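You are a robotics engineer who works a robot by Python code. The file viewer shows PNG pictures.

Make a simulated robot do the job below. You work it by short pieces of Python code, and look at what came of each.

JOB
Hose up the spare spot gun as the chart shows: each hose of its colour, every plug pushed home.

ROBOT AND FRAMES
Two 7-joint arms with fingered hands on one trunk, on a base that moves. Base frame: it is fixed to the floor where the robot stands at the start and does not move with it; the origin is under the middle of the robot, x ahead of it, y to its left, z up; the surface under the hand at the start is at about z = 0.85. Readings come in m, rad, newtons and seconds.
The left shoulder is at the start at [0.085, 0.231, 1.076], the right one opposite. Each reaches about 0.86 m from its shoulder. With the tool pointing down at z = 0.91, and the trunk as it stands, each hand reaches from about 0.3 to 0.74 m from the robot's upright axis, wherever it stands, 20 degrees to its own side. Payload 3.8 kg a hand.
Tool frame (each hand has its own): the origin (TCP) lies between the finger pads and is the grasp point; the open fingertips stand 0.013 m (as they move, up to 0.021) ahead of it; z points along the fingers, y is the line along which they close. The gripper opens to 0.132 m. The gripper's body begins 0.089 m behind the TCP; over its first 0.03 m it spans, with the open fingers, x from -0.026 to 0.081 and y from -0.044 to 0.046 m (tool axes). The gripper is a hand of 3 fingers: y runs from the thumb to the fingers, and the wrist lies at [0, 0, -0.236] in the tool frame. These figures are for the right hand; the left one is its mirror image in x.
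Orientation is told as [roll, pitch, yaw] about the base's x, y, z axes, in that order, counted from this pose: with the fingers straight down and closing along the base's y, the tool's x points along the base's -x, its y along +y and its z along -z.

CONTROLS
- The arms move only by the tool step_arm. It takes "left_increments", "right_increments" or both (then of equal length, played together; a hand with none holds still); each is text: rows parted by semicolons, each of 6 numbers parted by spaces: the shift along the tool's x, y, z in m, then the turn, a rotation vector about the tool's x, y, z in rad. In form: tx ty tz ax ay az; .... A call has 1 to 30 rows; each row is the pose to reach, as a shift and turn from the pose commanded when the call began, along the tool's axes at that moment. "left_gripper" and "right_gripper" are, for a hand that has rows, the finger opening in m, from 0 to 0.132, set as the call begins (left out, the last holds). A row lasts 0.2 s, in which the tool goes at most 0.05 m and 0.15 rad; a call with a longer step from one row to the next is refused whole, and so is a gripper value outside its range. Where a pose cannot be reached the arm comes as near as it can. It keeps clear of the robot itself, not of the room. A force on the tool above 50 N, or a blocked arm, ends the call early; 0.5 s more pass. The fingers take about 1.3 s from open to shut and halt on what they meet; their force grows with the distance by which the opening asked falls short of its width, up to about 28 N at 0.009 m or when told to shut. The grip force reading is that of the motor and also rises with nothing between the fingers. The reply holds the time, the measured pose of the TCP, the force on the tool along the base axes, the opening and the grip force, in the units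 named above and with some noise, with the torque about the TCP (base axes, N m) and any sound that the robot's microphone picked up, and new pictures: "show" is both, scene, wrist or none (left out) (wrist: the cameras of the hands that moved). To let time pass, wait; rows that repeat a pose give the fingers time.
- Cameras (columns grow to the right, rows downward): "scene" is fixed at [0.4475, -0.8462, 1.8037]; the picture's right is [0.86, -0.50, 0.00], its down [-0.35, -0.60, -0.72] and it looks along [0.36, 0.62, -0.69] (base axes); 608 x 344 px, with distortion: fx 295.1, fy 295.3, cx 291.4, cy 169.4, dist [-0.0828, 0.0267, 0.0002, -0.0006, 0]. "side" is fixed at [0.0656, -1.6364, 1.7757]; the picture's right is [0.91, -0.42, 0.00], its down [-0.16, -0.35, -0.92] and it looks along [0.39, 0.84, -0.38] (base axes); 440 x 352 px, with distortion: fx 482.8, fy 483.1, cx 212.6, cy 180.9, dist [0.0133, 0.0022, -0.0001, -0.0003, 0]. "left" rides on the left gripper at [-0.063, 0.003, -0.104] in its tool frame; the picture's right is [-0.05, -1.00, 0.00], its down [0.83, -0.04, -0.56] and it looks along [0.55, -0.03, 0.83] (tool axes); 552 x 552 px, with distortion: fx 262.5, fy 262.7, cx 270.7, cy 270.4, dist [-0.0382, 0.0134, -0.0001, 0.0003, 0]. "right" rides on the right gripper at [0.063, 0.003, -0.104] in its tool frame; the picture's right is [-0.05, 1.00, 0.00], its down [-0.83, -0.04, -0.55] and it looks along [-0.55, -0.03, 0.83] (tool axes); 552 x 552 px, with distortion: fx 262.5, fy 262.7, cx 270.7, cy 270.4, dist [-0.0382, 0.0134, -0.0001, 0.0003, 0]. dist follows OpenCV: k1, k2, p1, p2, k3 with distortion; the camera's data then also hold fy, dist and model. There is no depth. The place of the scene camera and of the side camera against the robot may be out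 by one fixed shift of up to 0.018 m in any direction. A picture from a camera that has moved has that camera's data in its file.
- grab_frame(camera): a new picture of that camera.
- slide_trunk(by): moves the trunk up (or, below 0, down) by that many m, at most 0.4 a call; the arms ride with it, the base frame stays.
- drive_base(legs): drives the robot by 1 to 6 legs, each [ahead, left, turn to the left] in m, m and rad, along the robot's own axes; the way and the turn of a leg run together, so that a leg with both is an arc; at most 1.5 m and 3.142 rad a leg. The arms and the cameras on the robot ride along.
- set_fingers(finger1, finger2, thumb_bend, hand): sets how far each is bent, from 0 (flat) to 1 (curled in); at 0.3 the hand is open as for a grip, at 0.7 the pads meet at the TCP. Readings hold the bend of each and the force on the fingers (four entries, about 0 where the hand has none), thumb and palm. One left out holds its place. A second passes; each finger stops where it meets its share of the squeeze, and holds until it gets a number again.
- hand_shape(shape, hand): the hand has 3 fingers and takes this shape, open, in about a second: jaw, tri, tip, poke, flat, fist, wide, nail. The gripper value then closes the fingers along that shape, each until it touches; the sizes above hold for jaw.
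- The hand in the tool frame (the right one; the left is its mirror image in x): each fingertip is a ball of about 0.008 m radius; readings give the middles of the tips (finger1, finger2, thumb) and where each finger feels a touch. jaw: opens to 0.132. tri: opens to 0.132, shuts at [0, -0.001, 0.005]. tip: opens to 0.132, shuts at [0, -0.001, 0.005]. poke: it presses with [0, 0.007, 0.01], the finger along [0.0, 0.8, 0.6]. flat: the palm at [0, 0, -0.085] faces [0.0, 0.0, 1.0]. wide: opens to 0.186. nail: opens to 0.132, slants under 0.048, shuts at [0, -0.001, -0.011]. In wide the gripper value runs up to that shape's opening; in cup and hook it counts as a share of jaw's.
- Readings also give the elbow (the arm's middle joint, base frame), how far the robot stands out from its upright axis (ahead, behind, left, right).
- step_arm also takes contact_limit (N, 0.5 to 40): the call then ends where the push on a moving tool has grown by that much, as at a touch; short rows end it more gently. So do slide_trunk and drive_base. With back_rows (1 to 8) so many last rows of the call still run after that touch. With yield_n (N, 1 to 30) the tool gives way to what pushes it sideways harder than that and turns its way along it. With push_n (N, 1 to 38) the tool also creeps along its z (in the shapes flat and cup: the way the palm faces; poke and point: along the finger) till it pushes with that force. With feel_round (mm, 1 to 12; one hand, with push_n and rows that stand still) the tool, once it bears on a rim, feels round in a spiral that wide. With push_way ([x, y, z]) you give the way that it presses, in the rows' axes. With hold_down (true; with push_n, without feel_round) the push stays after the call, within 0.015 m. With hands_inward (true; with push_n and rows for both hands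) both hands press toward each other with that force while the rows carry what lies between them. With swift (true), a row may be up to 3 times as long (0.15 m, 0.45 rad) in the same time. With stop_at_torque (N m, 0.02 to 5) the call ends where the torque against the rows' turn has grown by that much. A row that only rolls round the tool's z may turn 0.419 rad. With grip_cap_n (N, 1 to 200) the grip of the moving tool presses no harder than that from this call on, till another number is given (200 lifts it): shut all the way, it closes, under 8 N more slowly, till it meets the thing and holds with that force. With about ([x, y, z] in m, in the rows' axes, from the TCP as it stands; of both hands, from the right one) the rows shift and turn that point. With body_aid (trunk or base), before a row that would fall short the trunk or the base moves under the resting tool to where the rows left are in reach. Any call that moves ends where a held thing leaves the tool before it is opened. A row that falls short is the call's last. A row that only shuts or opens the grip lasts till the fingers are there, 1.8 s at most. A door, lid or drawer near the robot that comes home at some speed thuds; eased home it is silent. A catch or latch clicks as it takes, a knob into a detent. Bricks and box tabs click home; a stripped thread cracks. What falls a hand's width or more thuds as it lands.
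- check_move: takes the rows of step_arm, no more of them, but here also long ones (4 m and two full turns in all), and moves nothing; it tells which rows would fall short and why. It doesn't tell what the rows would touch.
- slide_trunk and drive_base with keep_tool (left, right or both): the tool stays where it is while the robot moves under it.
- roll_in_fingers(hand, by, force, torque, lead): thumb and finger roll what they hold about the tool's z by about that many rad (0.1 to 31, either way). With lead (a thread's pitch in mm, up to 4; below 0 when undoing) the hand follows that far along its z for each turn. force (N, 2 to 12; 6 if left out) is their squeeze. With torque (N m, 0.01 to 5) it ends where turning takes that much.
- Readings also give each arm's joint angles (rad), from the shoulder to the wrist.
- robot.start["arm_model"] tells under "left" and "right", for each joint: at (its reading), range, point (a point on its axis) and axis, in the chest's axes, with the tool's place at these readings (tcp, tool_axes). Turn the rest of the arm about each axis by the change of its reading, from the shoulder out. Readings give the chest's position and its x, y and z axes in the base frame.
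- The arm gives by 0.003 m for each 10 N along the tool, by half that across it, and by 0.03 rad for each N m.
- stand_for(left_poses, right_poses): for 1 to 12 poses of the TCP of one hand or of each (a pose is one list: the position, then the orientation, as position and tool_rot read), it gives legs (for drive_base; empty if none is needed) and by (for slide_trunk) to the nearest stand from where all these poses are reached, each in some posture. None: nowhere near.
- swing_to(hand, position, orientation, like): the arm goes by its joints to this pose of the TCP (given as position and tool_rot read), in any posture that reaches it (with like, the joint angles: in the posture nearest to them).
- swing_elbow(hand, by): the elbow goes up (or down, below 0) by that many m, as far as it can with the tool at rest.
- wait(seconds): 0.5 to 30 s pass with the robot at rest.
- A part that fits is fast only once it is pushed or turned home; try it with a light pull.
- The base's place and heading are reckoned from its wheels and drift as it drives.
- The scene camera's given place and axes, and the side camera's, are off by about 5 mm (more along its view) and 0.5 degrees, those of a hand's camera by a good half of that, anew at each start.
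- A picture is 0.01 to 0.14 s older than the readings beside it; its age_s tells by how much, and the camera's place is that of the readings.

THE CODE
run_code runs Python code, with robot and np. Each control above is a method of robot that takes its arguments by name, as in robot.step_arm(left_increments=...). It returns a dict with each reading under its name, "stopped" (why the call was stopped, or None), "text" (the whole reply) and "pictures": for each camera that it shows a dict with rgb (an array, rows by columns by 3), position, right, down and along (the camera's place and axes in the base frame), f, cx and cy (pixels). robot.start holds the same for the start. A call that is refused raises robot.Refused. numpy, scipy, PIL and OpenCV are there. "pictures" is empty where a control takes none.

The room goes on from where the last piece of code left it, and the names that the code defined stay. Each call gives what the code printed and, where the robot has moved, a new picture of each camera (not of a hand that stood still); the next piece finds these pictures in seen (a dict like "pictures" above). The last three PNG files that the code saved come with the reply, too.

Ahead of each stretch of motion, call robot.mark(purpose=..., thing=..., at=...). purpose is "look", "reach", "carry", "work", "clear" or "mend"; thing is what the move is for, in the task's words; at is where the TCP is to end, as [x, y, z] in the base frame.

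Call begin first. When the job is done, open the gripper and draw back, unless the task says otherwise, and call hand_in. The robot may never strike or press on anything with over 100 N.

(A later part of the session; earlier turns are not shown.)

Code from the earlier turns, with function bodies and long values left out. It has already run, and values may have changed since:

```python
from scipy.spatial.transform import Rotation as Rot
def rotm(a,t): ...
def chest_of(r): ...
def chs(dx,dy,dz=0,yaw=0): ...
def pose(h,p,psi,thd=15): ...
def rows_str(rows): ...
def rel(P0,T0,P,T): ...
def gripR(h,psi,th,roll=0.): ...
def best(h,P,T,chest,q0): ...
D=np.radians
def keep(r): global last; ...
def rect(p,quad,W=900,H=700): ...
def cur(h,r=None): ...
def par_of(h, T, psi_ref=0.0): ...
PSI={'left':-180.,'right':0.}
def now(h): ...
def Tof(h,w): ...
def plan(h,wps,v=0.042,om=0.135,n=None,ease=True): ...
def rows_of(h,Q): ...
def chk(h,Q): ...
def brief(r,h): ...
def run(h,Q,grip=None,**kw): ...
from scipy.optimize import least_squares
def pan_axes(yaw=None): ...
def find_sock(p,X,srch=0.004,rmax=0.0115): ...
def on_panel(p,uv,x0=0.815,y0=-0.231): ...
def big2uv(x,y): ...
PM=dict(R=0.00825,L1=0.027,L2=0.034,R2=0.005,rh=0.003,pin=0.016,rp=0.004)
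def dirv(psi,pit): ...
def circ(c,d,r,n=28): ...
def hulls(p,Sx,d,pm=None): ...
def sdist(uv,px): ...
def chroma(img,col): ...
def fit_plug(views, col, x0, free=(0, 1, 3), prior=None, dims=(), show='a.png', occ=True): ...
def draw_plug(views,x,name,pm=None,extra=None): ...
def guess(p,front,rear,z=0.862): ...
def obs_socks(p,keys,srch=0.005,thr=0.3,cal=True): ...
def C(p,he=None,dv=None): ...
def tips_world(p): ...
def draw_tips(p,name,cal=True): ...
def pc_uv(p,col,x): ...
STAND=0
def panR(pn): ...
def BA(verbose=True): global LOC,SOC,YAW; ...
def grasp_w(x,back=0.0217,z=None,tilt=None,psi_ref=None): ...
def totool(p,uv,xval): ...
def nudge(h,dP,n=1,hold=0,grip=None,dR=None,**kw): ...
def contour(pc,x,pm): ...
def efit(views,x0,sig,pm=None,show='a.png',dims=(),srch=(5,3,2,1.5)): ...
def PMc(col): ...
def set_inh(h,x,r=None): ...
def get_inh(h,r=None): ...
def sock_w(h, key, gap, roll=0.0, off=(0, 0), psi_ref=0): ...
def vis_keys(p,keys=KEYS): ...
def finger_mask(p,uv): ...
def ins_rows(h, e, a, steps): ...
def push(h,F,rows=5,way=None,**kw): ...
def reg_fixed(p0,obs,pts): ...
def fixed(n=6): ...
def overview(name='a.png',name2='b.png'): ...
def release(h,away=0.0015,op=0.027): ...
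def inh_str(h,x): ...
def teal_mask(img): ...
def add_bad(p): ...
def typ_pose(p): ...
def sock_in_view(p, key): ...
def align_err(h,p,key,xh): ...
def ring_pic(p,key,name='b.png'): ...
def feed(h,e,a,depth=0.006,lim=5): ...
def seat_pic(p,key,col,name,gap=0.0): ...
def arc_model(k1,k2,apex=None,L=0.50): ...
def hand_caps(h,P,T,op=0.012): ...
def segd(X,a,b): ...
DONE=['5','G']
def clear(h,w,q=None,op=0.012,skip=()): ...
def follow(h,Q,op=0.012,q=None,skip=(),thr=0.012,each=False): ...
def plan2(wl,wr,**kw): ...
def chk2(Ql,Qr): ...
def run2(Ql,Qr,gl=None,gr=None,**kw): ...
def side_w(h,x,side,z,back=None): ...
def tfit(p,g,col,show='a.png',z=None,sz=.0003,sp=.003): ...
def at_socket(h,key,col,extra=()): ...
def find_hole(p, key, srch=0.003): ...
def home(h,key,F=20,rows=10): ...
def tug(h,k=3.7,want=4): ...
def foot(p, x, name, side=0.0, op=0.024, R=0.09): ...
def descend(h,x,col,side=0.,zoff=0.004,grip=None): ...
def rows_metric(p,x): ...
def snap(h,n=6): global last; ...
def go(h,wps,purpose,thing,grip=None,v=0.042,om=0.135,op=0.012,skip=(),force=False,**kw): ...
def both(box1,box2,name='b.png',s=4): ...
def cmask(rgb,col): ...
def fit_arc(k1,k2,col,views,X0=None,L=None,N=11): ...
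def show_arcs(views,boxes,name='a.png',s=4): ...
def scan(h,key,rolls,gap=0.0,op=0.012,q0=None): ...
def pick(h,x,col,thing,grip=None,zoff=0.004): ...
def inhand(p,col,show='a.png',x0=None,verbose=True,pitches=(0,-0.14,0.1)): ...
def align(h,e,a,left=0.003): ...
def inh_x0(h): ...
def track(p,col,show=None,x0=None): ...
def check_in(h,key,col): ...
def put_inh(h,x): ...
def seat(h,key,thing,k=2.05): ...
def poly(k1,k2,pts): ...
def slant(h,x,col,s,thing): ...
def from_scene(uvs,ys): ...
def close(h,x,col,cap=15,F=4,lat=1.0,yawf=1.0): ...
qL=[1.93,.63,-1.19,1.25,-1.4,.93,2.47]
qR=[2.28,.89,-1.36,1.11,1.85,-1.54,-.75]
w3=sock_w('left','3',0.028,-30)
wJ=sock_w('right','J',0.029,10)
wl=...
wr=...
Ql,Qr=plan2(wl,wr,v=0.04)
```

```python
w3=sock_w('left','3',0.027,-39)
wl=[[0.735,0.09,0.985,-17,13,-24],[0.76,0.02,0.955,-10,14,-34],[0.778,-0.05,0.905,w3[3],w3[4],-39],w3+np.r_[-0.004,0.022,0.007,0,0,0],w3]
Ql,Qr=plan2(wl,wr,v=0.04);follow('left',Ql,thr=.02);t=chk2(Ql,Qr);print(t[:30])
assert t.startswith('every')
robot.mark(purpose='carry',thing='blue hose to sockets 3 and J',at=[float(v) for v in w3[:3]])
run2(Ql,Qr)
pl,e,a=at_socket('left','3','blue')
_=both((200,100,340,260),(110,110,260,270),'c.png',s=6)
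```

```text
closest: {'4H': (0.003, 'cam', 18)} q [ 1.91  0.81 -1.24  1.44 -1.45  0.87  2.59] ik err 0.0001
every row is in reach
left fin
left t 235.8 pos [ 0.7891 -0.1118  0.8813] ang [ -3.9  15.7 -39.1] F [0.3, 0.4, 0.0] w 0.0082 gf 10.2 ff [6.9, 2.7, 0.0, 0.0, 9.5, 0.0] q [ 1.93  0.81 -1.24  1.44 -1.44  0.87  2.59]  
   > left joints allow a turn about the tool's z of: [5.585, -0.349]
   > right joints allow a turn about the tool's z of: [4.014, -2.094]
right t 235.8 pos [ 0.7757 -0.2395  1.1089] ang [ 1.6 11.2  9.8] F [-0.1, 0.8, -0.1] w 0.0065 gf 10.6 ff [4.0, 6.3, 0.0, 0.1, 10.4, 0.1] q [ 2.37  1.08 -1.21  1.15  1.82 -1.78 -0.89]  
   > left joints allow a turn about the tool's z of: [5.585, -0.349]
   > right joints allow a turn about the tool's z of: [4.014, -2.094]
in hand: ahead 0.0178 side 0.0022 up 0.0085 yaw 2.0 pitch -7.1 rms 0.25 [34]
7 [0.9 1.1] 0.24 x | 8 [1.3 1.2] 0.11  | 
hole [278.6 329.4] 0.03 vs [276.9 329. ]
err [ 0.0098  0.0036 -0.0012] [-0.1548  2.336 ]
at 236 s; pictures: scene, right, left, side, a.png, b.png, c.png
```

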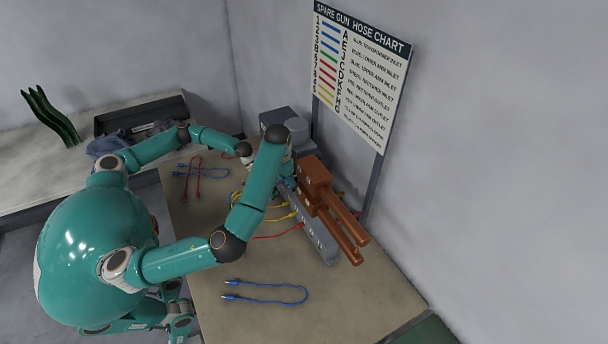

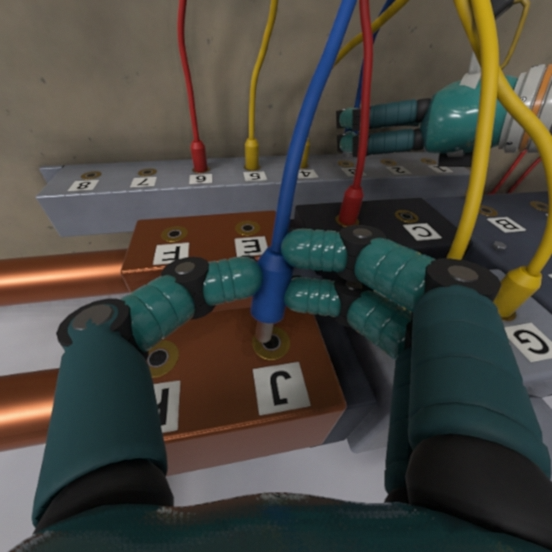

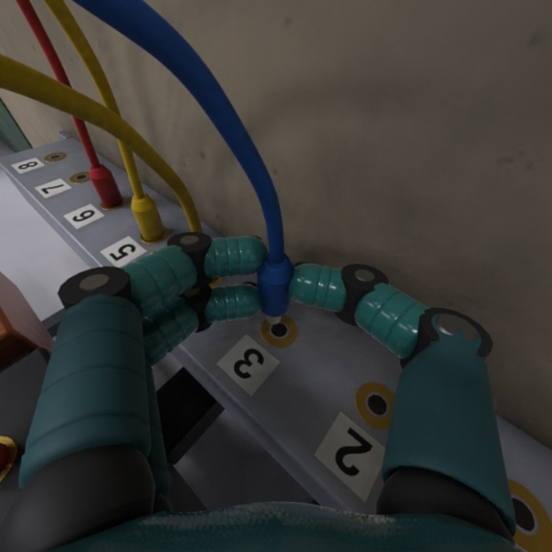

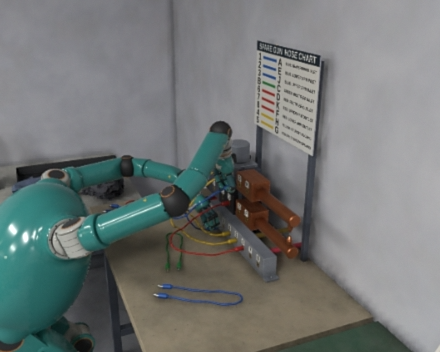

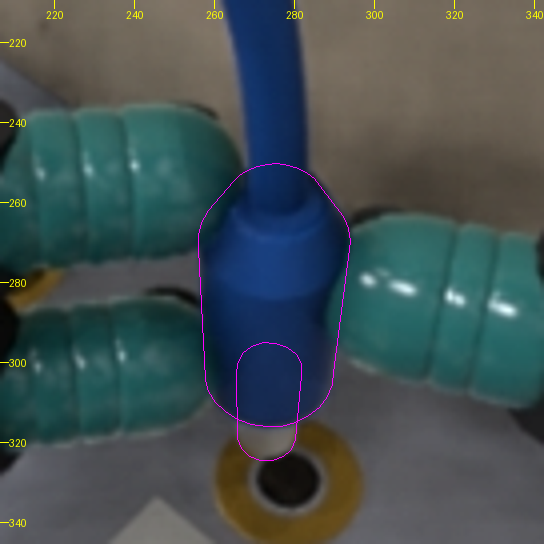

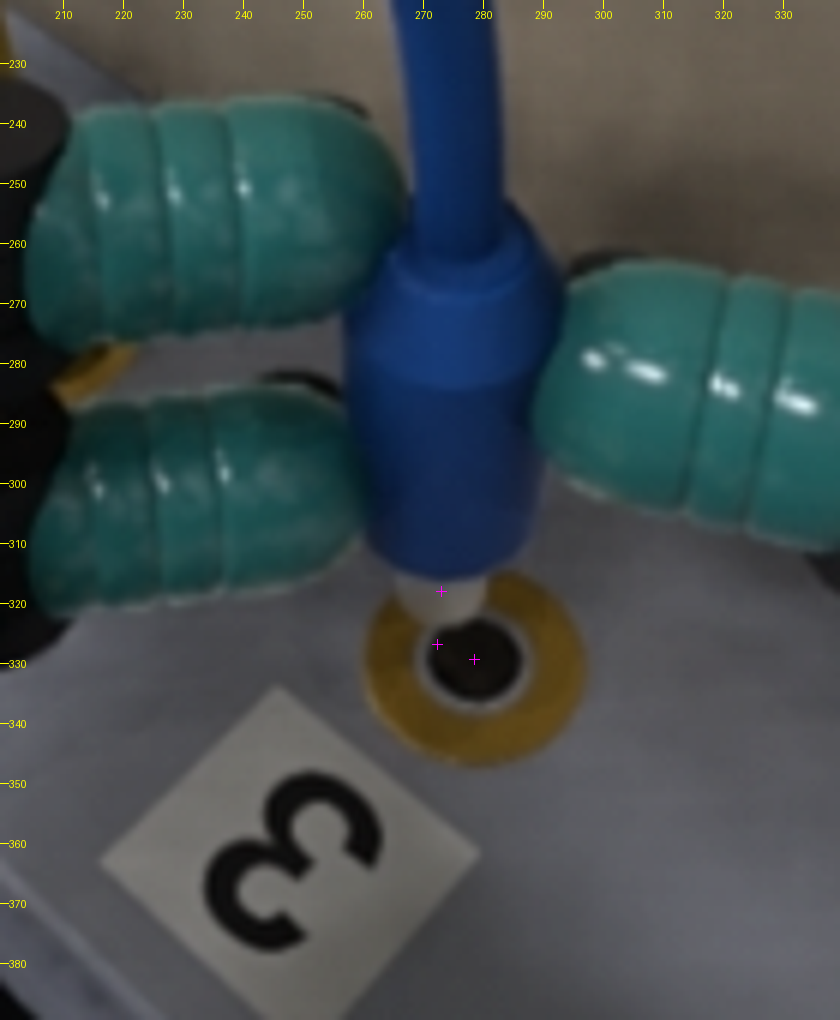

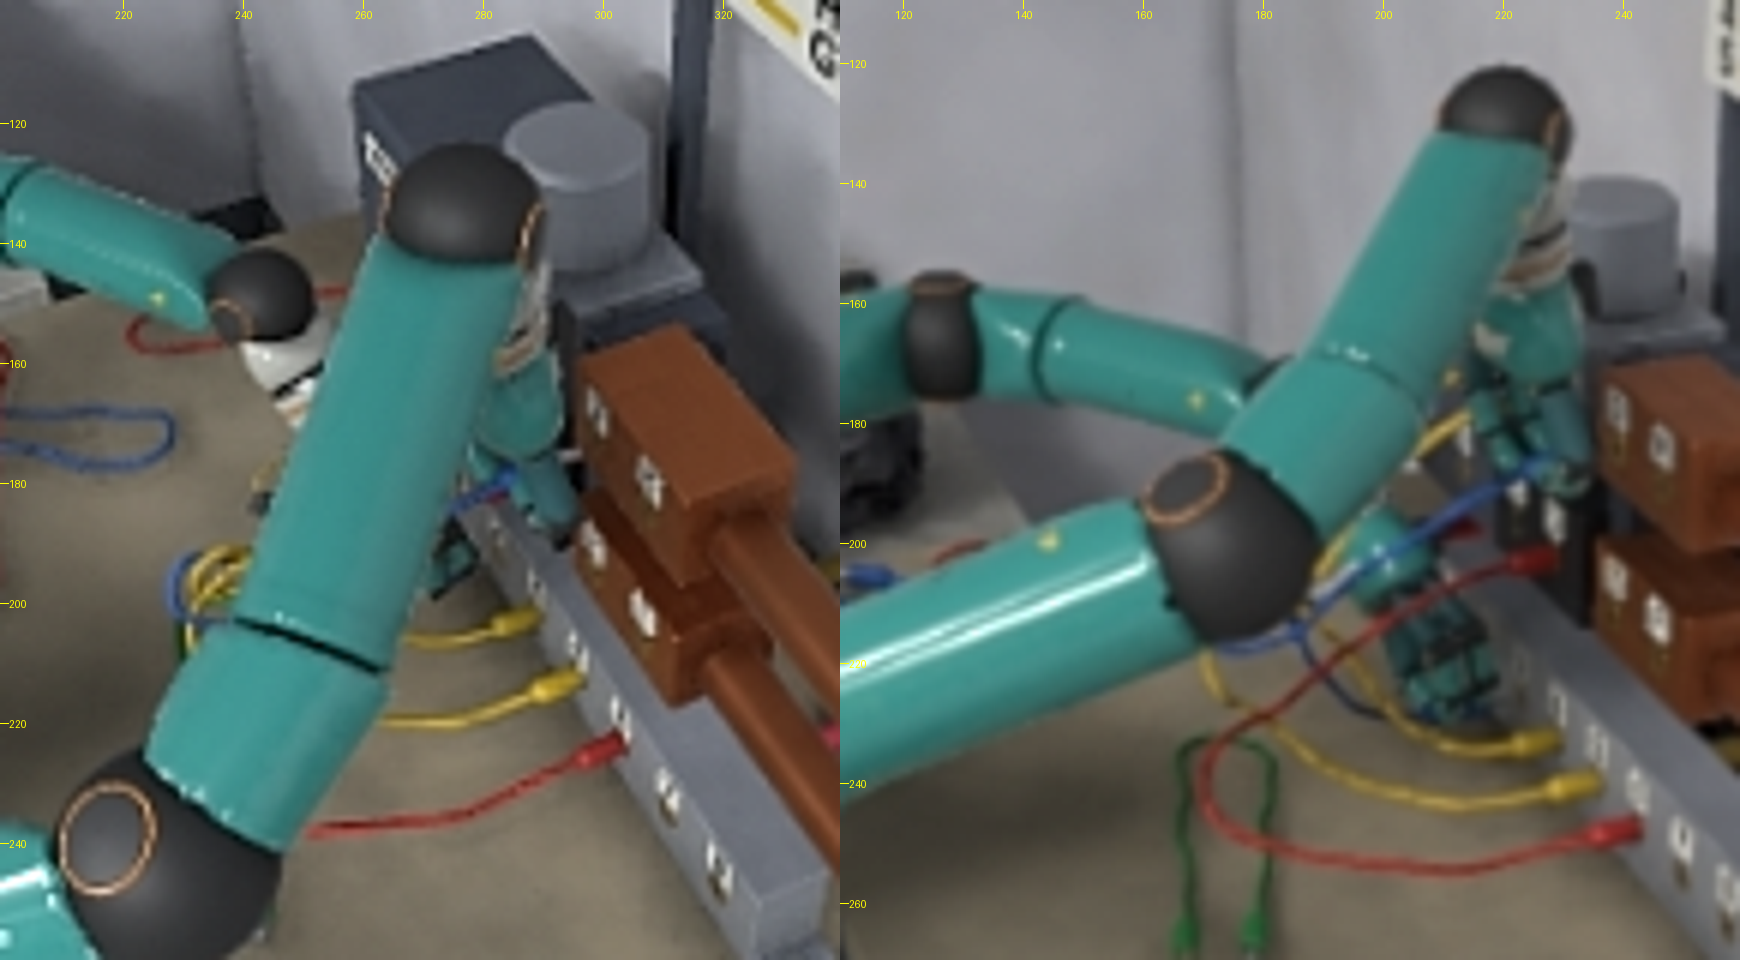

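```python
eL,aL=e,a
pr=snap('right');print(last['right_touch'],last['right_fingertips'])
x=inhand(pr,'blue',verbose=2,pitches=(0.1,0.2,0.3))
pr['stand']=STAND;obs_socks(pr,[k for k in vis_keys(pr) if k not in DONE and k!='J'],srch=0.003,thr=0.12)
uv,c_=find_hole(pr,'J');pr['soc']['J']=uv;e,a=align_err('right',pr,'J',x);print(uv,c_,e,a);ring_pic(pr,'J')
```

```text
[[0.0064, 0.0057, -0.0071], [-0.0101, 0.0058, -0.0077], [-0.0017, -0.0067, -0.0082]] [[0.0119, 0.0106, -0.0098], [-0.0126, 0.0109, -0.01], [-0.0004, -0.0122, -0.0122]]
[ 0.0191 -0.0024  0.0158] [-6.1 17.4] 0.24 [34]
[ 0.02   -0.0025  0.0152] [-6.2 17.6] 0.26 [35]
[ 0.0205 -0.0024  0.0146] [-4.7 16. ] 0.31 [33]
[ 0.0172 -0.0021  0.017 ] [-4.8 17. ] 0.35 [35]
[ 0.0179 -0.0022  0.0162] [-6.4 15.3] 0.46 [35]
[ 0.0169 -0.0014  0.0136] [-6.3  7.8] 0.45 [27]
[ 0.014  -0.0004  0.0136] [-2.7  3.4] 0.45 [23]
[ 0.014  -0.0014  0.0163] [-6.3 13.9] 0.47 [19]
[ 0.0135 -0.0012  0.0158] [-3.7  7.4] 0.52 [23]
in hand: ahead 0.0191 side -0.0024 up 0.0158 yaw -6.1 pitch 17.4 rms 0.24 [34]
1 [-1.2  0.7] 0.11  | 2 [-0.6  0.7] 0.07  | 3 [-0.7  0.7] 0.15 x | 7 [0.7 0.6] 0.07  | 8 [1.3 0.6] 0.09  | B [-1.5  0.6] 0.67 x | C [-1.2  0.3] 0.14 x | E [0.4 0.4] 0.04  | F [1.1 0.3] 0.07  | 
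[271.0241 341.9275] 0.13305256002606528 [ 0.0142  0.0036 -0.0063] [  4.262  -17.2331]
at 236 s; pictures: a.png, b.png
```

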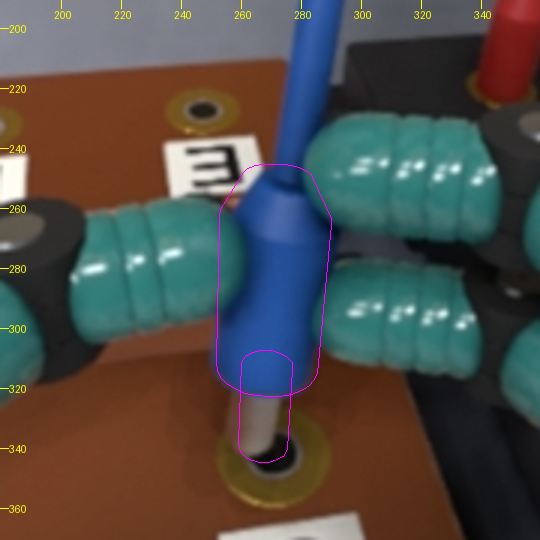

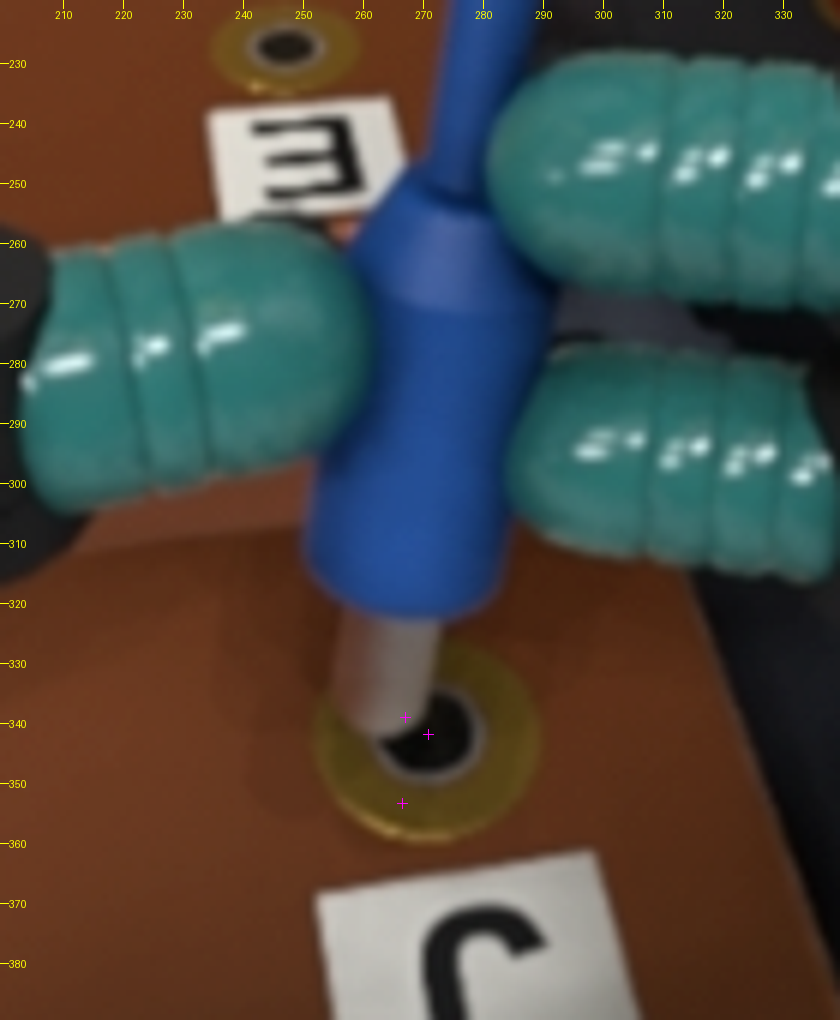

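```python
x=track(pr,'blue','a.png',x0=[0.0192,-0.0032,0.0146,D(-9.5),D(14.5)])
```

```text
in hand: ahead 0.0200 side -0.0033 up 0.0150 yaw -11.6 pitch 17.5 rms 0.12 [38]
at 236 s; pictures: a.png
```

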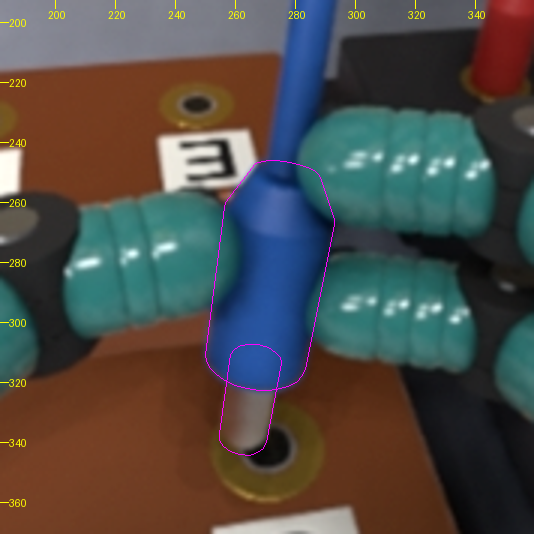

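```python
e,a=align_err('right',pr,'J',x);print(e,a)
a2=a-np.sign(a)*np.array([3.0,3.0])
def w_after(h,e,a,s):
    row=np.array(ins_rows(h,e,a,[s])[0]);P0,T0=cur(h);T=T0@Rot.from_rotvec(row[3:]).as_matrix();return np.r_[P0+T0@row[:3],par_of(h,T,PSI[h])]
w=w_after('right',e,a2,e[0]+0.016);print(w,{k:v for k,v in clear('right',w).items() if v[0]<.02},chk('right',[w])[:60])
def align(h,e,a,left=0.003):
    r0=np.array(ins_rows(h,e,a,[e[0]-left])[0]);k=max(2,int(np.ceil(np.linalg.norm(r0[3:])/0.11)))
    r=keep(robot.step_arm(**{h+'_increments':rows_str([r0*(i+1)/k for i in range(k)])},contact_limit=4));brief(r,h);return r
robot.mark(purpose='work',thing='blue hose plug into socket J',at=[float(v) for v in w[:3]])
align('right',e,a2,left=0.004)
pr,e,a=check_in('right','J','blue')
```

```text
[ 0.0133  0.0057 -0.0052] [  9.7431 -16.3565]
[ 0.801  -0.2397  1.1105  5.914  -2.3115 11.4491] {'panel': (np.float64(-0.0012910855004292943), 'prox')} right hand would fall short: row 1 (row 1: joint 6 at its en
right t 237.0 pos [ 0.7802 -0.2383  1.113 ] ang [ 6.2 -2.2 11.8] F [-0.7, 0.5, -0.1] w 0.0064 gf 10.6 ff [3.7, 6.3, 0.0, 0.1, 10.3, 0.0] q [ 2.46  0.82 -1.35  0.56  1.92 -2.01 -1.26]  
   > right joints allow a turn about the tool's z of: [4.363, -1.745]
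in hand: ahead 0.0203 side -0.0036 up 0.0151 yaw -12.1 pitch 18.9 rms 0.17 [37]
ring [261.1 344.1] 0.07 err [ 0.0034 -0.0002 -0.0003] [ 3.0475 -4.4897]
at 237 s; pictures: scene, right, side, a.png, b.png
```

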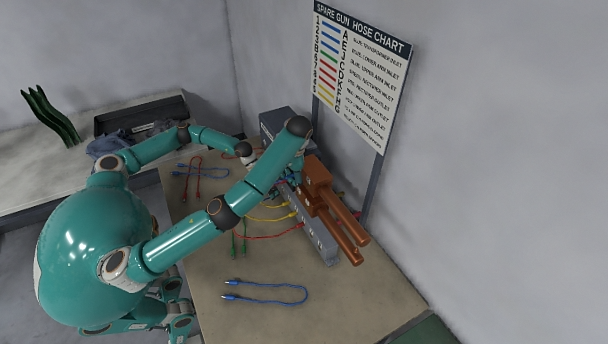

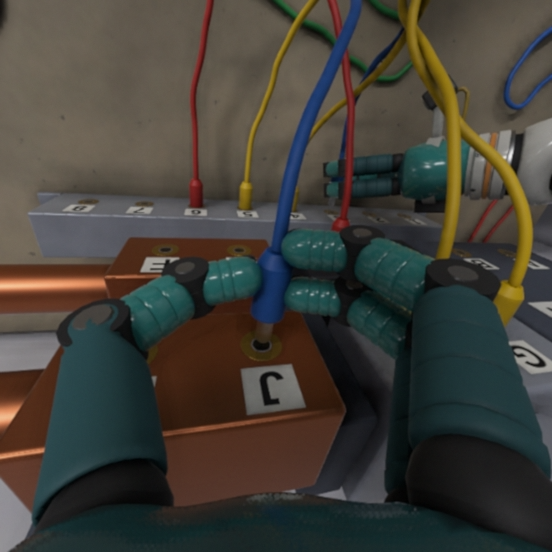

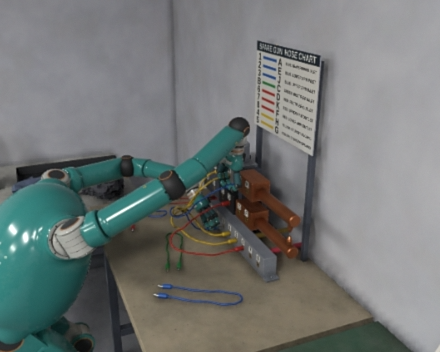

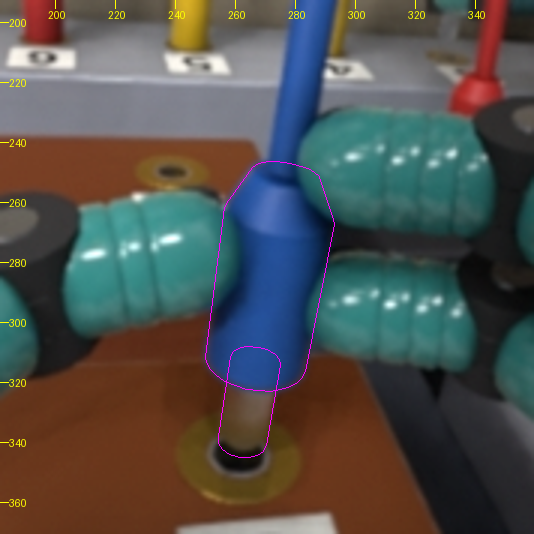

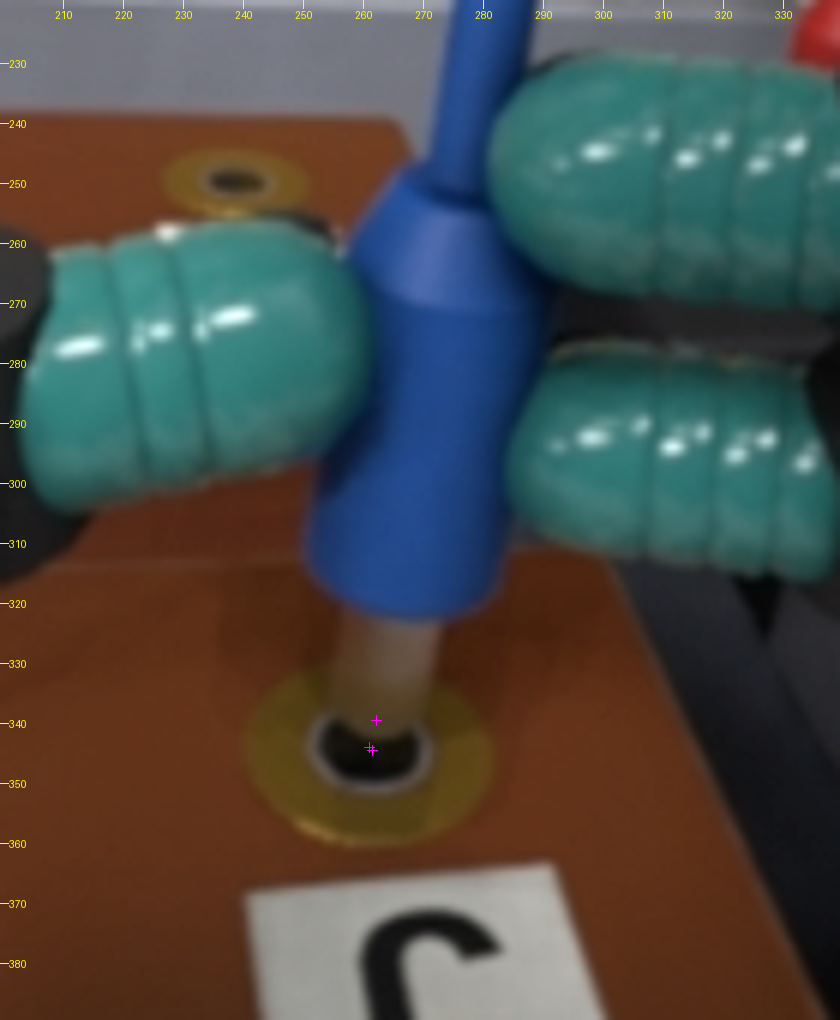

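```python
def ins_rows(h,e,a,steps,roll=0.):
    n,e1,e2=pan_axes();P0,T0=cur(h);x=get_inh(h);tip=x[:3]+dirv(x[3],x[4])*PM['pin']
    dR=Rot.from_rotvec(D(a[0])*e2-D(a[1])*e1).as_matrix();dR=rotm(dR@dirv(x[3],x[4]),D(roll))@dR;rows=[]
    for s in steps:
        P=tip+dR@(P0-tip)+e1*e[1]+e2*e[2]+n*s;rows.append(rel(P0,T0,P,dR@T0))
    return rows
for ro in (0,10,18,25):
    rows=ins_rows('right',e,a*0,[0,0.012,0.028],ro);print(ro,robot.check_move(right_increments=rows_str(rows))['text'][:150].split('\n')[0])
    P0,T0=cur('right');row=np.array(rows[-1]);q,er=best('right',P0+T0@row[:3],T0@Rot.from_rotvec(row[3:]).as_matrix(),chest_of(last),np.array(last['right_joint angles']));print(q.round(2),er)
```

```text
0 right hand would fall short: row 3 (row 3: joint 6 at its end (1 is at the shoulder); short by 0.015 m and 0.0 rad; no clear posture reaches the last 
[ 2.54  0.64 -2.02  0.19  2.44 -1.98 -1.52] 0.011215093589473736
10 right hand would fall short: row 3 (row 3: joint 6 at its end (1 is at the shoulder); short by 0.009 m and 0.0 rad; the last pose is in reach with the
[ 2.48  0.7  -1.63  0.19  2.23 -1.98 -1.51] 0.005977060691650432
18 right hand would fall short: row 3 (row 3: joint 6 at its end (1 is at the shoulder); short by 0.003 m and 0.0 rad; the last pose is in reach with the
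[ 2.43  0.74 -1.35  0.19  2.11 -1.98 -1.51] 0.0019628122424459418
25 every row is in reach
[ 2.42  0.85 -1.57  0.34  2.44 -1.88 -1.49] 9.64117561071486e-05
at 237 s; pictures: scene, side
```

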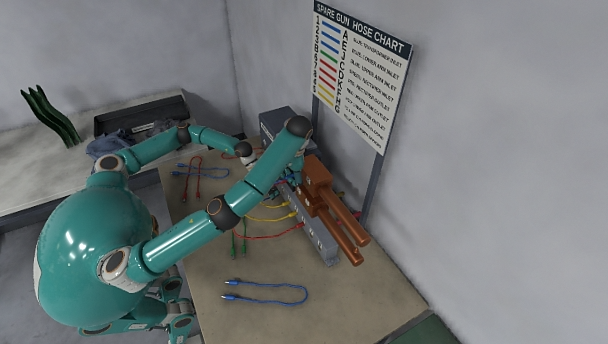

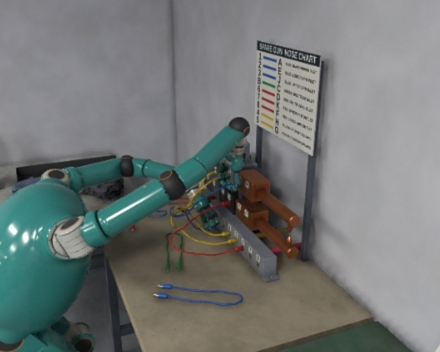

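```python
feed('right',e,a*0,depth=0.0085);pr,e,a=check_in('right','J','blue')
```

```text
right t 239.3 pos [ 0.7916 -0.2401  1.112 ] ang [ 5.8 -2.5 11.5] F [0.1, 1.2, -1.6] w 0.0049 gf 15.3 ff [6.0, 9.0, 0.0, 0.1, 16.8, 0.1] q [ 2.53  0.66 -1.66  0.23  2.11 -2.03 -1.46] STOP stopped in row 6 (right hand): the force on the tool changed by as much as was asked; the commanded pose now lies on the row's line, as far along as the tool got
   > right joints allow a turn about the tool's z of: [4.538, -1.571]
   > stopped in row 6 (right hand): the force on the tool changed by as much as was asked; the commanded pose now lies on the row's line, as far along as the tool got
in hand: ahead 0.0203 side -0.0033 up 0.0150 yaw -11.5 pitch 19.2 rms 0.15 [37]
ring [264.1 327.7] 0.5 err [-0.0071  0.0003 -0.0006] [ 2.9066 -4.6072]
at 239 s; pictures: scene, right, side, a.png, b.png
```

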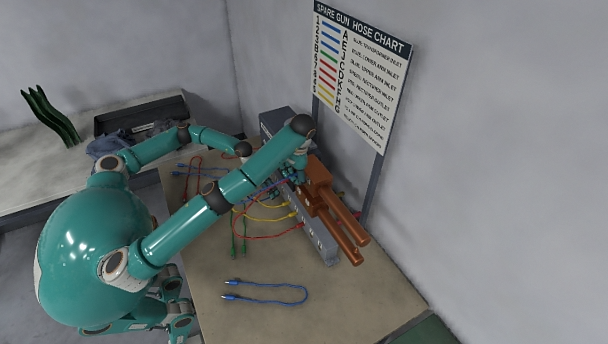

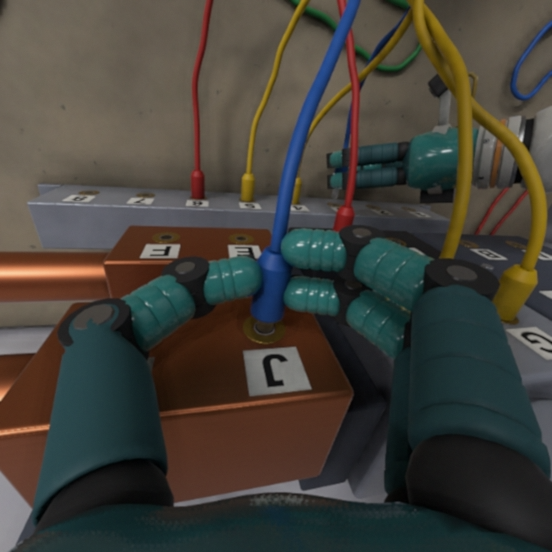

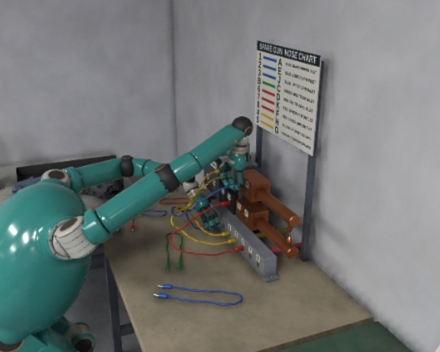

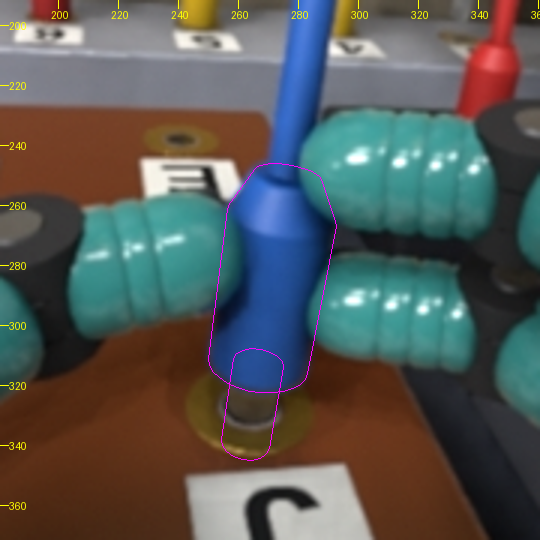

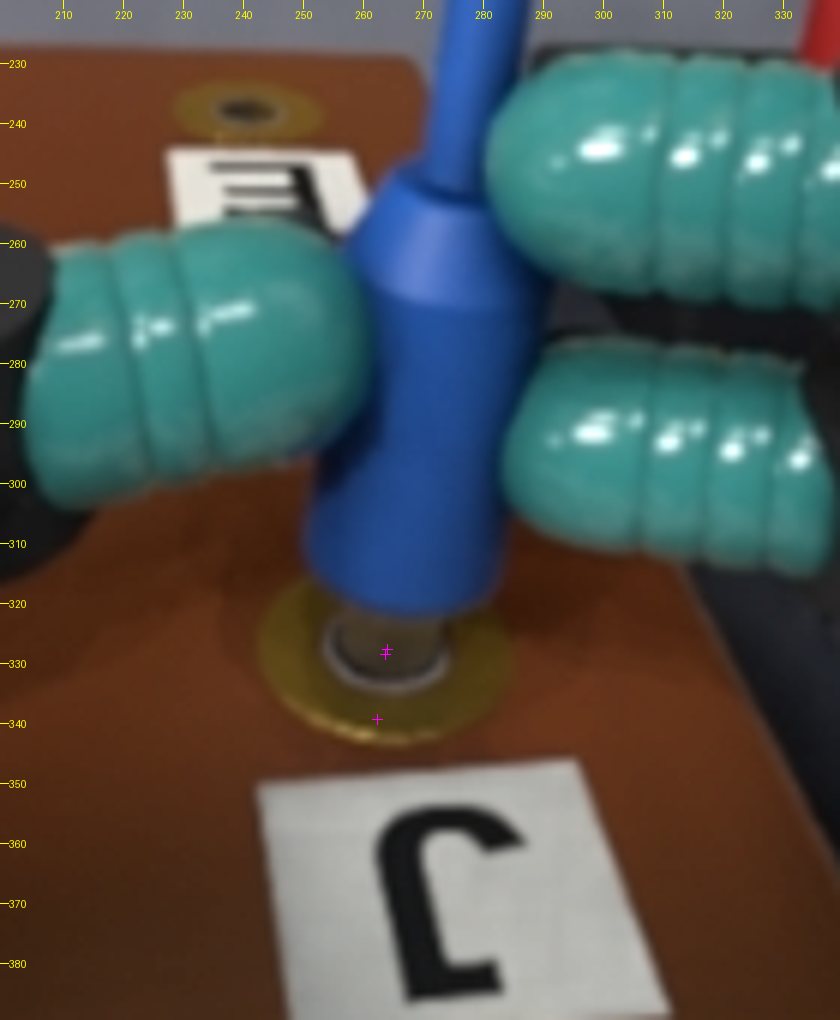

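```python
n,e1,e2=pan_axes();P0,T0=cur('right');x=get_inh('right');dpl=dirv(x[3],x[4]);gc=x[:3]-dpl*0.018
def repose(ro,tl,yw=0.,s=0.):
    ax=(dpl+n)/np.linalg.norm(dpl+n)
    R=rotm(ax,D(ro))@rotm(e2,D(yw))@rotm(T0[:,1]*np.sign(T0[:,1]@e1),-D(tl));P=gc+R@(P0-gc)+n*s;return P,R@T0
for ro,tl in ((20,0),(20,3),(25,3),(15,5),(30,2)):
    P,T=repose(ro,tl,s=0.017);q,er=best('right',P,T,chest_of(last),np.array(last['right_joint angles']))
    P2,T2=repose(ro,tl,s=0.009);w=np.r_[P2,par_of('right',T2,0)]
    print(ro,tl,w.round(3),q.round(2),round(er,4),robot.check_move(right_increments=rows_str([rel(P0,T0,*repose(ro,tl)),rel(P0,T0,P,T)]))['text'][:40].split('\n')[0],{k:(round(v[0],3),v[1]) for k,v in clear('right',w).items() if v[0]<.02})
```

```text
20 0 [ 0.801 -0.238  1.113  8.225  1.858 31.076] [ 2.44  0.79 -1.49  0.27  2.28 -1.94 -1.46] 0.0063 right hand would fall short: row 2 (row  {'panel': (np.float64(-0.015), 'palm')}
20 3 [ 0.801 -0.238  1.113  8.225  4.858 31.076] [ 2.44  0.9  -1.53  0.48  2.33 -1.82 -1.39] 0.0001 every row is in reach {'panel': (np.float64(-0.01), 'palm')}
25 3 [ 0.801 -0.238  1.114  9.199  6.258 35.934] [ 2.38  0.95 -1.4   0.54  2.32 -1.79 -1.36] 0.0 every row is in reach {'panel': (np.float64(-0.01), 'palm')}
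15 5 [ 0.801 -0.239  1.113  7.426  5.613 26.201] [ 2.46  0.92 -1.53  0.57  2.26 -1.79 -1.33] 0.0001 every row is in reach {'panel': (np.float64(0.002), 'prox')}
30 2 [ 0.801 -0.237  1.114 10.398  6.864 40.769] [ 2.34  0.96 -1.33  0.52  2.34 -1.8  -1.37] 0.0001 every row is in reach {'panel': (np.float64(-0.012), 'palm')}
at 239 s; pictures: scene, side
```

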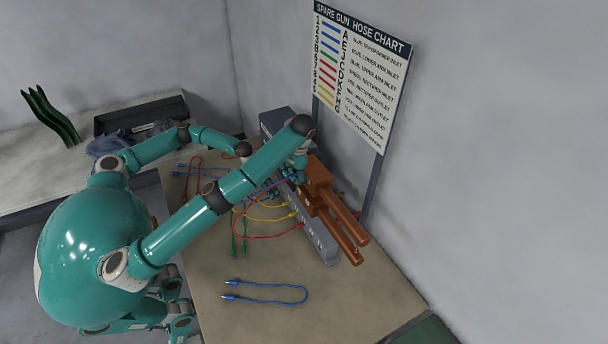

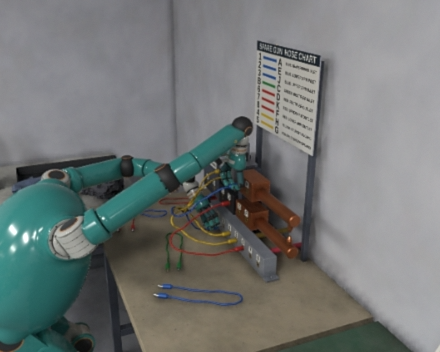

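```python
P,T=repose(12,5,-2.5,s=0.017);print(best('right',P,T,chest_of(last),np.array(last['right_joint angles'])))
P2,T2=repose(12,5,-2.5,s=0.009);w=np.r_[P2,par_of('right',T2,0)];print(w,{k:(round(v[0],3),v[1]) for k,v in clear('right',w).items() if v[0]<.02})
rows=[rel(P0,T0,*repose(12*f,5*f,-2.5*f,s=0.0015*f)) for f in (.34,.67,1)]
t=robot.check_move(right_increments=rows_str(rows+[rel(P0,T0,P,T)]))['text'];print(t[:60]);assert t.startswith('every')
r=keep(robot.step_arm(right_increments=rows_str(rows),contact_limit=12));brief(r,'right');print(r['right_touch'],r['right_wrist_torque'])
pr,e,a=check_in('right','J','blue')
```

```text
(array([ 2.4891,  0.9015, -1.5812,  0.5691,  2.2484, -1.7911, -1.2885]), np.float64(0.00014040988207457143))
[ 0.8015 -0.239   1.1127  4.3522  4.3689 23.3612] {'panel': (np.float64(0.003), 'tip')}
every row is in reach
right fingertips at the last pose, as 
right t 240.4 pos [ 0.7932 -0.2382  1.1128] ang [ 4.5  4.6 23.3] F [-4.2, 0.9, -3.5] w 0.0043 gf 15.1 ff [6.8, 8.1, 0.0, 0.1, 17.1, 0.0] q [ 2.54  1.   -1.68  0.77  2.33 -1.72 -1.22]  
   > right joints allow a turn about the tool's z of: [4.363, -1.745]
[[0.0077, 0.0067, -0.0036], [-0.0099, 0.0058, -0.0069], [-0.0034, -0.0082, -0.0057]] [-0.04, 0.06, -0.01]
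in hand: ahead 0.0198 side -0.0029 up 0.0139 yaw -9.8 pitch 15.7 rms 0.18 [34]
ring [266. 324.] 0.49 err [-0.0087  0.0003 -0.0002] [ 5.0227 -5.7546]
at 240 s; pictures: scene, right, side, a.png, b.png
```

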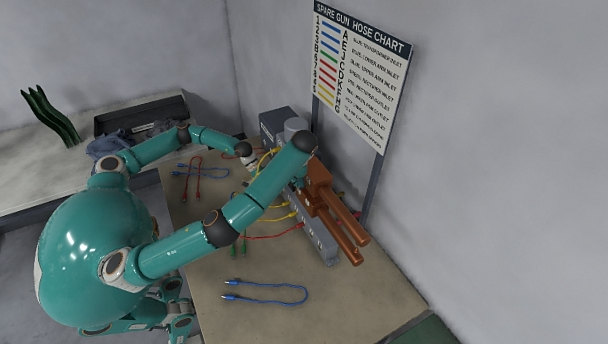

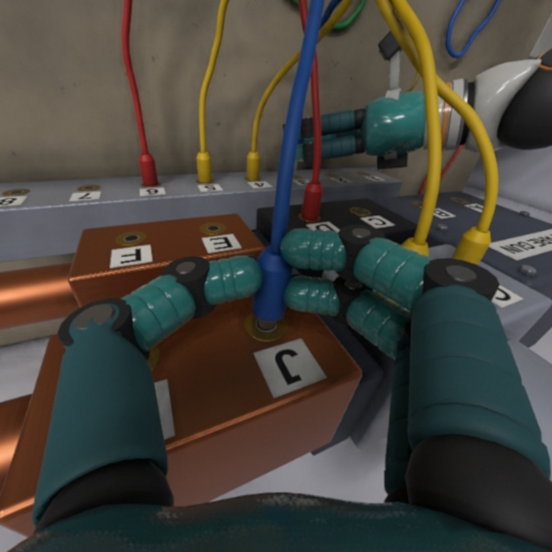

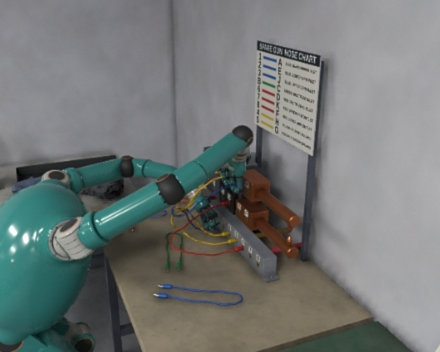

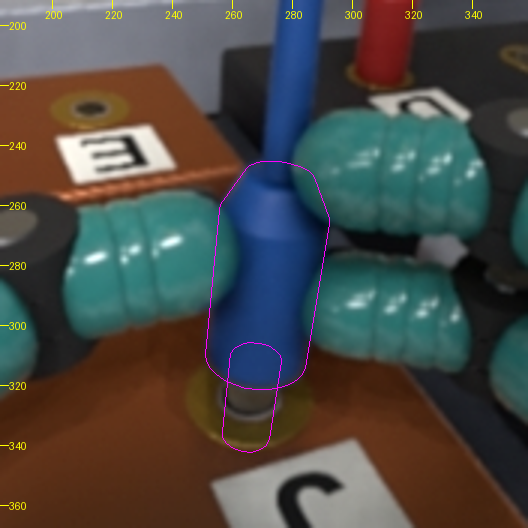

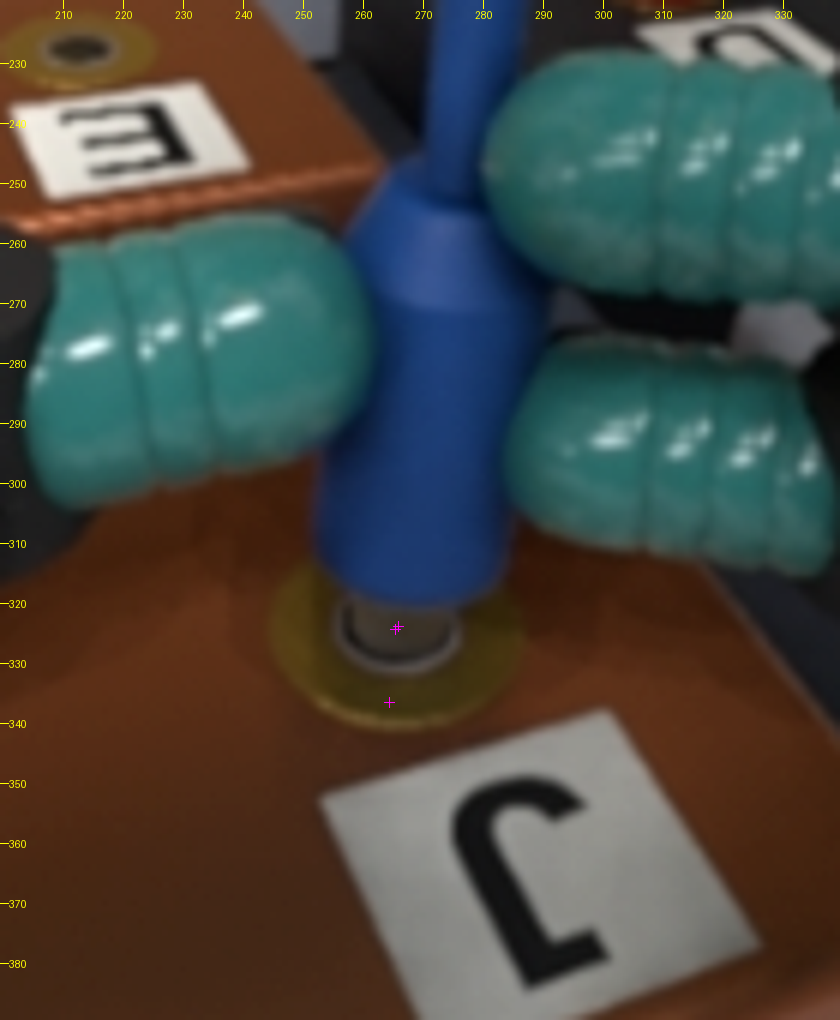

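```python
robot.mark(purpose='mend',thing='blue hose plug in J, deeper grip',at=[0.793,-0.24,1.109])
xw=get_inh('right');nudge('right',[0,0,0],n=2,grip=0.022)
pr=snap('right');add_bad(pr);xw=efit([pr],xw,[.002,.002,.002,.08,.08],PM,show='a.png',srch=(4,2.5,1.5));print(xw,np.degrees(xw[3:]),efit.rms,efit.n)
uv,c_=find_hole(pr,'J');print(align_err('right',pr,'J',xw))
```

```text
right t 241.7 pos [ 0.7945 -0.238   1.1117] ang [ 4.7  4.7 23.5] F [0.0, -0.3, 0.0] w 0.0226 gf 0.0 ff [0.0, 0.0, 0.0, 0.1, 0.1, 0.0] q [ 2.54  1.   -1.67  0.77  2.33 -1.71 -1.22]  
   > right joints allow a turn about the tool's z of: [4.363, -1.745]
[ 0.8155 -0.2437  1.1199 -0.1462  0.1136] [-8.3772  6.5103] 0.20067475207839516 [65]
(array([-0.0084,  0.0016,  0.0003]), array([ 5.0214, -6.5103]))
at 242 s; pictures: scene, right, side, a.png
```

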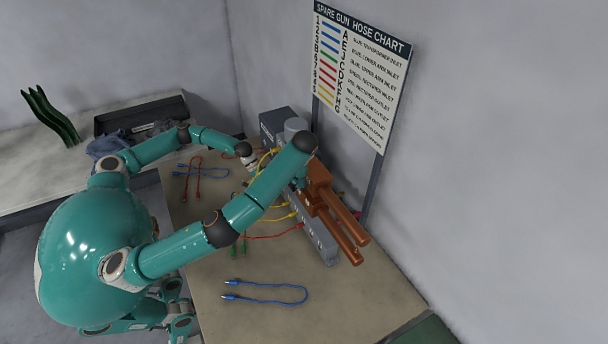

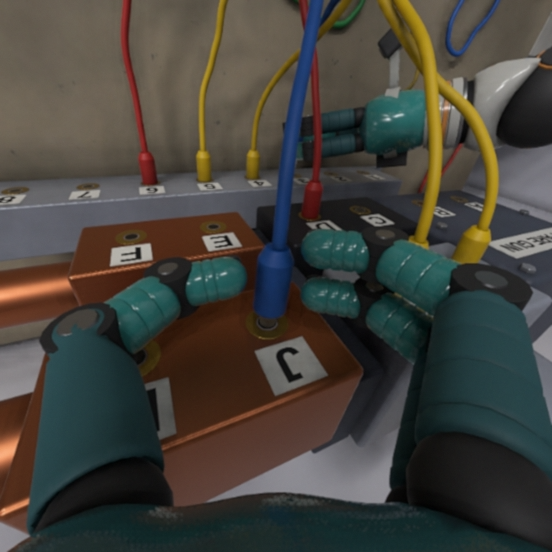

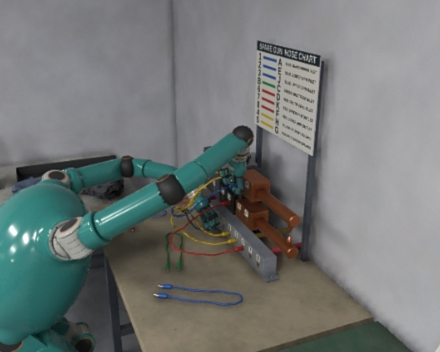

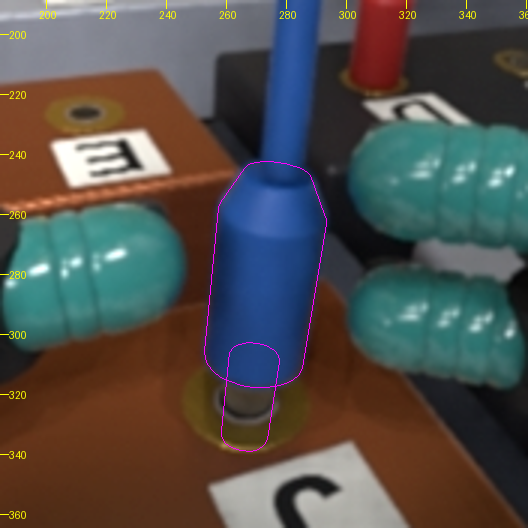

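```python
def w_for(h,x,inh,roll):
    G=gripR(h,0,D(10));s=G.T@np.array(inh[:3]);d=G.T@dirv(D(inh[3]),D(inh[4]));t=dirv(x[3],x[4])
    v=least_squares(lambda v:gripR(h,v[0],v[1],D(roll))@d-t,[x[3],D(10)]).x;T=gripR(h,v[0],v[1],D(roll))
    return np.r_[x[:3]-T@s,np.degrees(v),roll]
w=w_for('right',xw,[0.0183,-0.001,0.0118,-4.5,3],20);print(w)
run('right',plan('right',[w],v=0.01,om=0.1))
r=nudge('right',[0,0,0],n=3,grip=0.0,grip_cap_n=15);print(r['right_touch'],r['right_fingertips'])
put_inh('right',[0.0183,-0.001,0.0118,-4.5,3]);pr,e,a=check_in('right','J','blue')
```

```text
[ 0.7986 -0.2378  1.1075 -1.1701 15.5966 20.    ]
right t 242.7 pos [ 0.7978 -0.2363  1.109 ] ang [-1.5 15.6 19.9] F [0.5, -0.2, -0.3] w 0.0226 gf 0.2 ff [0.1, 0.0, 0.0, 0.0, 0.0, 0.0] q [ 2.62  1.17 -1.71  1.17  2.17 -1.42 -0.94]  
   > right joints allow a turn about the tool's z of: [4.189, -2.094]
right t 244.2 pos [ 0.7979 -0.2359  1.1088] ang [-1.3 15.5 20.1] F [0.3, -0.2, 0.0] w 0.0101 gf 14.6 ff [5.2, 6.2, 0.0, 0.1, 11.7, 0.0] q [ 2.62  1.17 -1.71  1.17  2.17 -1.42 -0.94]  
   > right joints allow a turn about the tool's z of: [4.189, -2.094]
[[0.0081, 0.0059, -0.0109], [-0.0109, 0.0079, -0.0103], [-0.0003, -0.0079, -0.0116]] [[0.012, 0.0121, -0.0106], [-0.0126, 0.0113, -0.0108], [0.0006, -0.0145, -0.0133]]
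in hand: ahead 0.0184 side -0.0009 up 0.0120 yaw -4.6 pitch 2.8 rms 0.27 [35]
ring [270.8 317.6] 0.49 err [-0.0078  0.0004  0.    ] [ 5.2034 -6.1353]
at 244 s; pictures: scene, right, side, a.png, b.png
```

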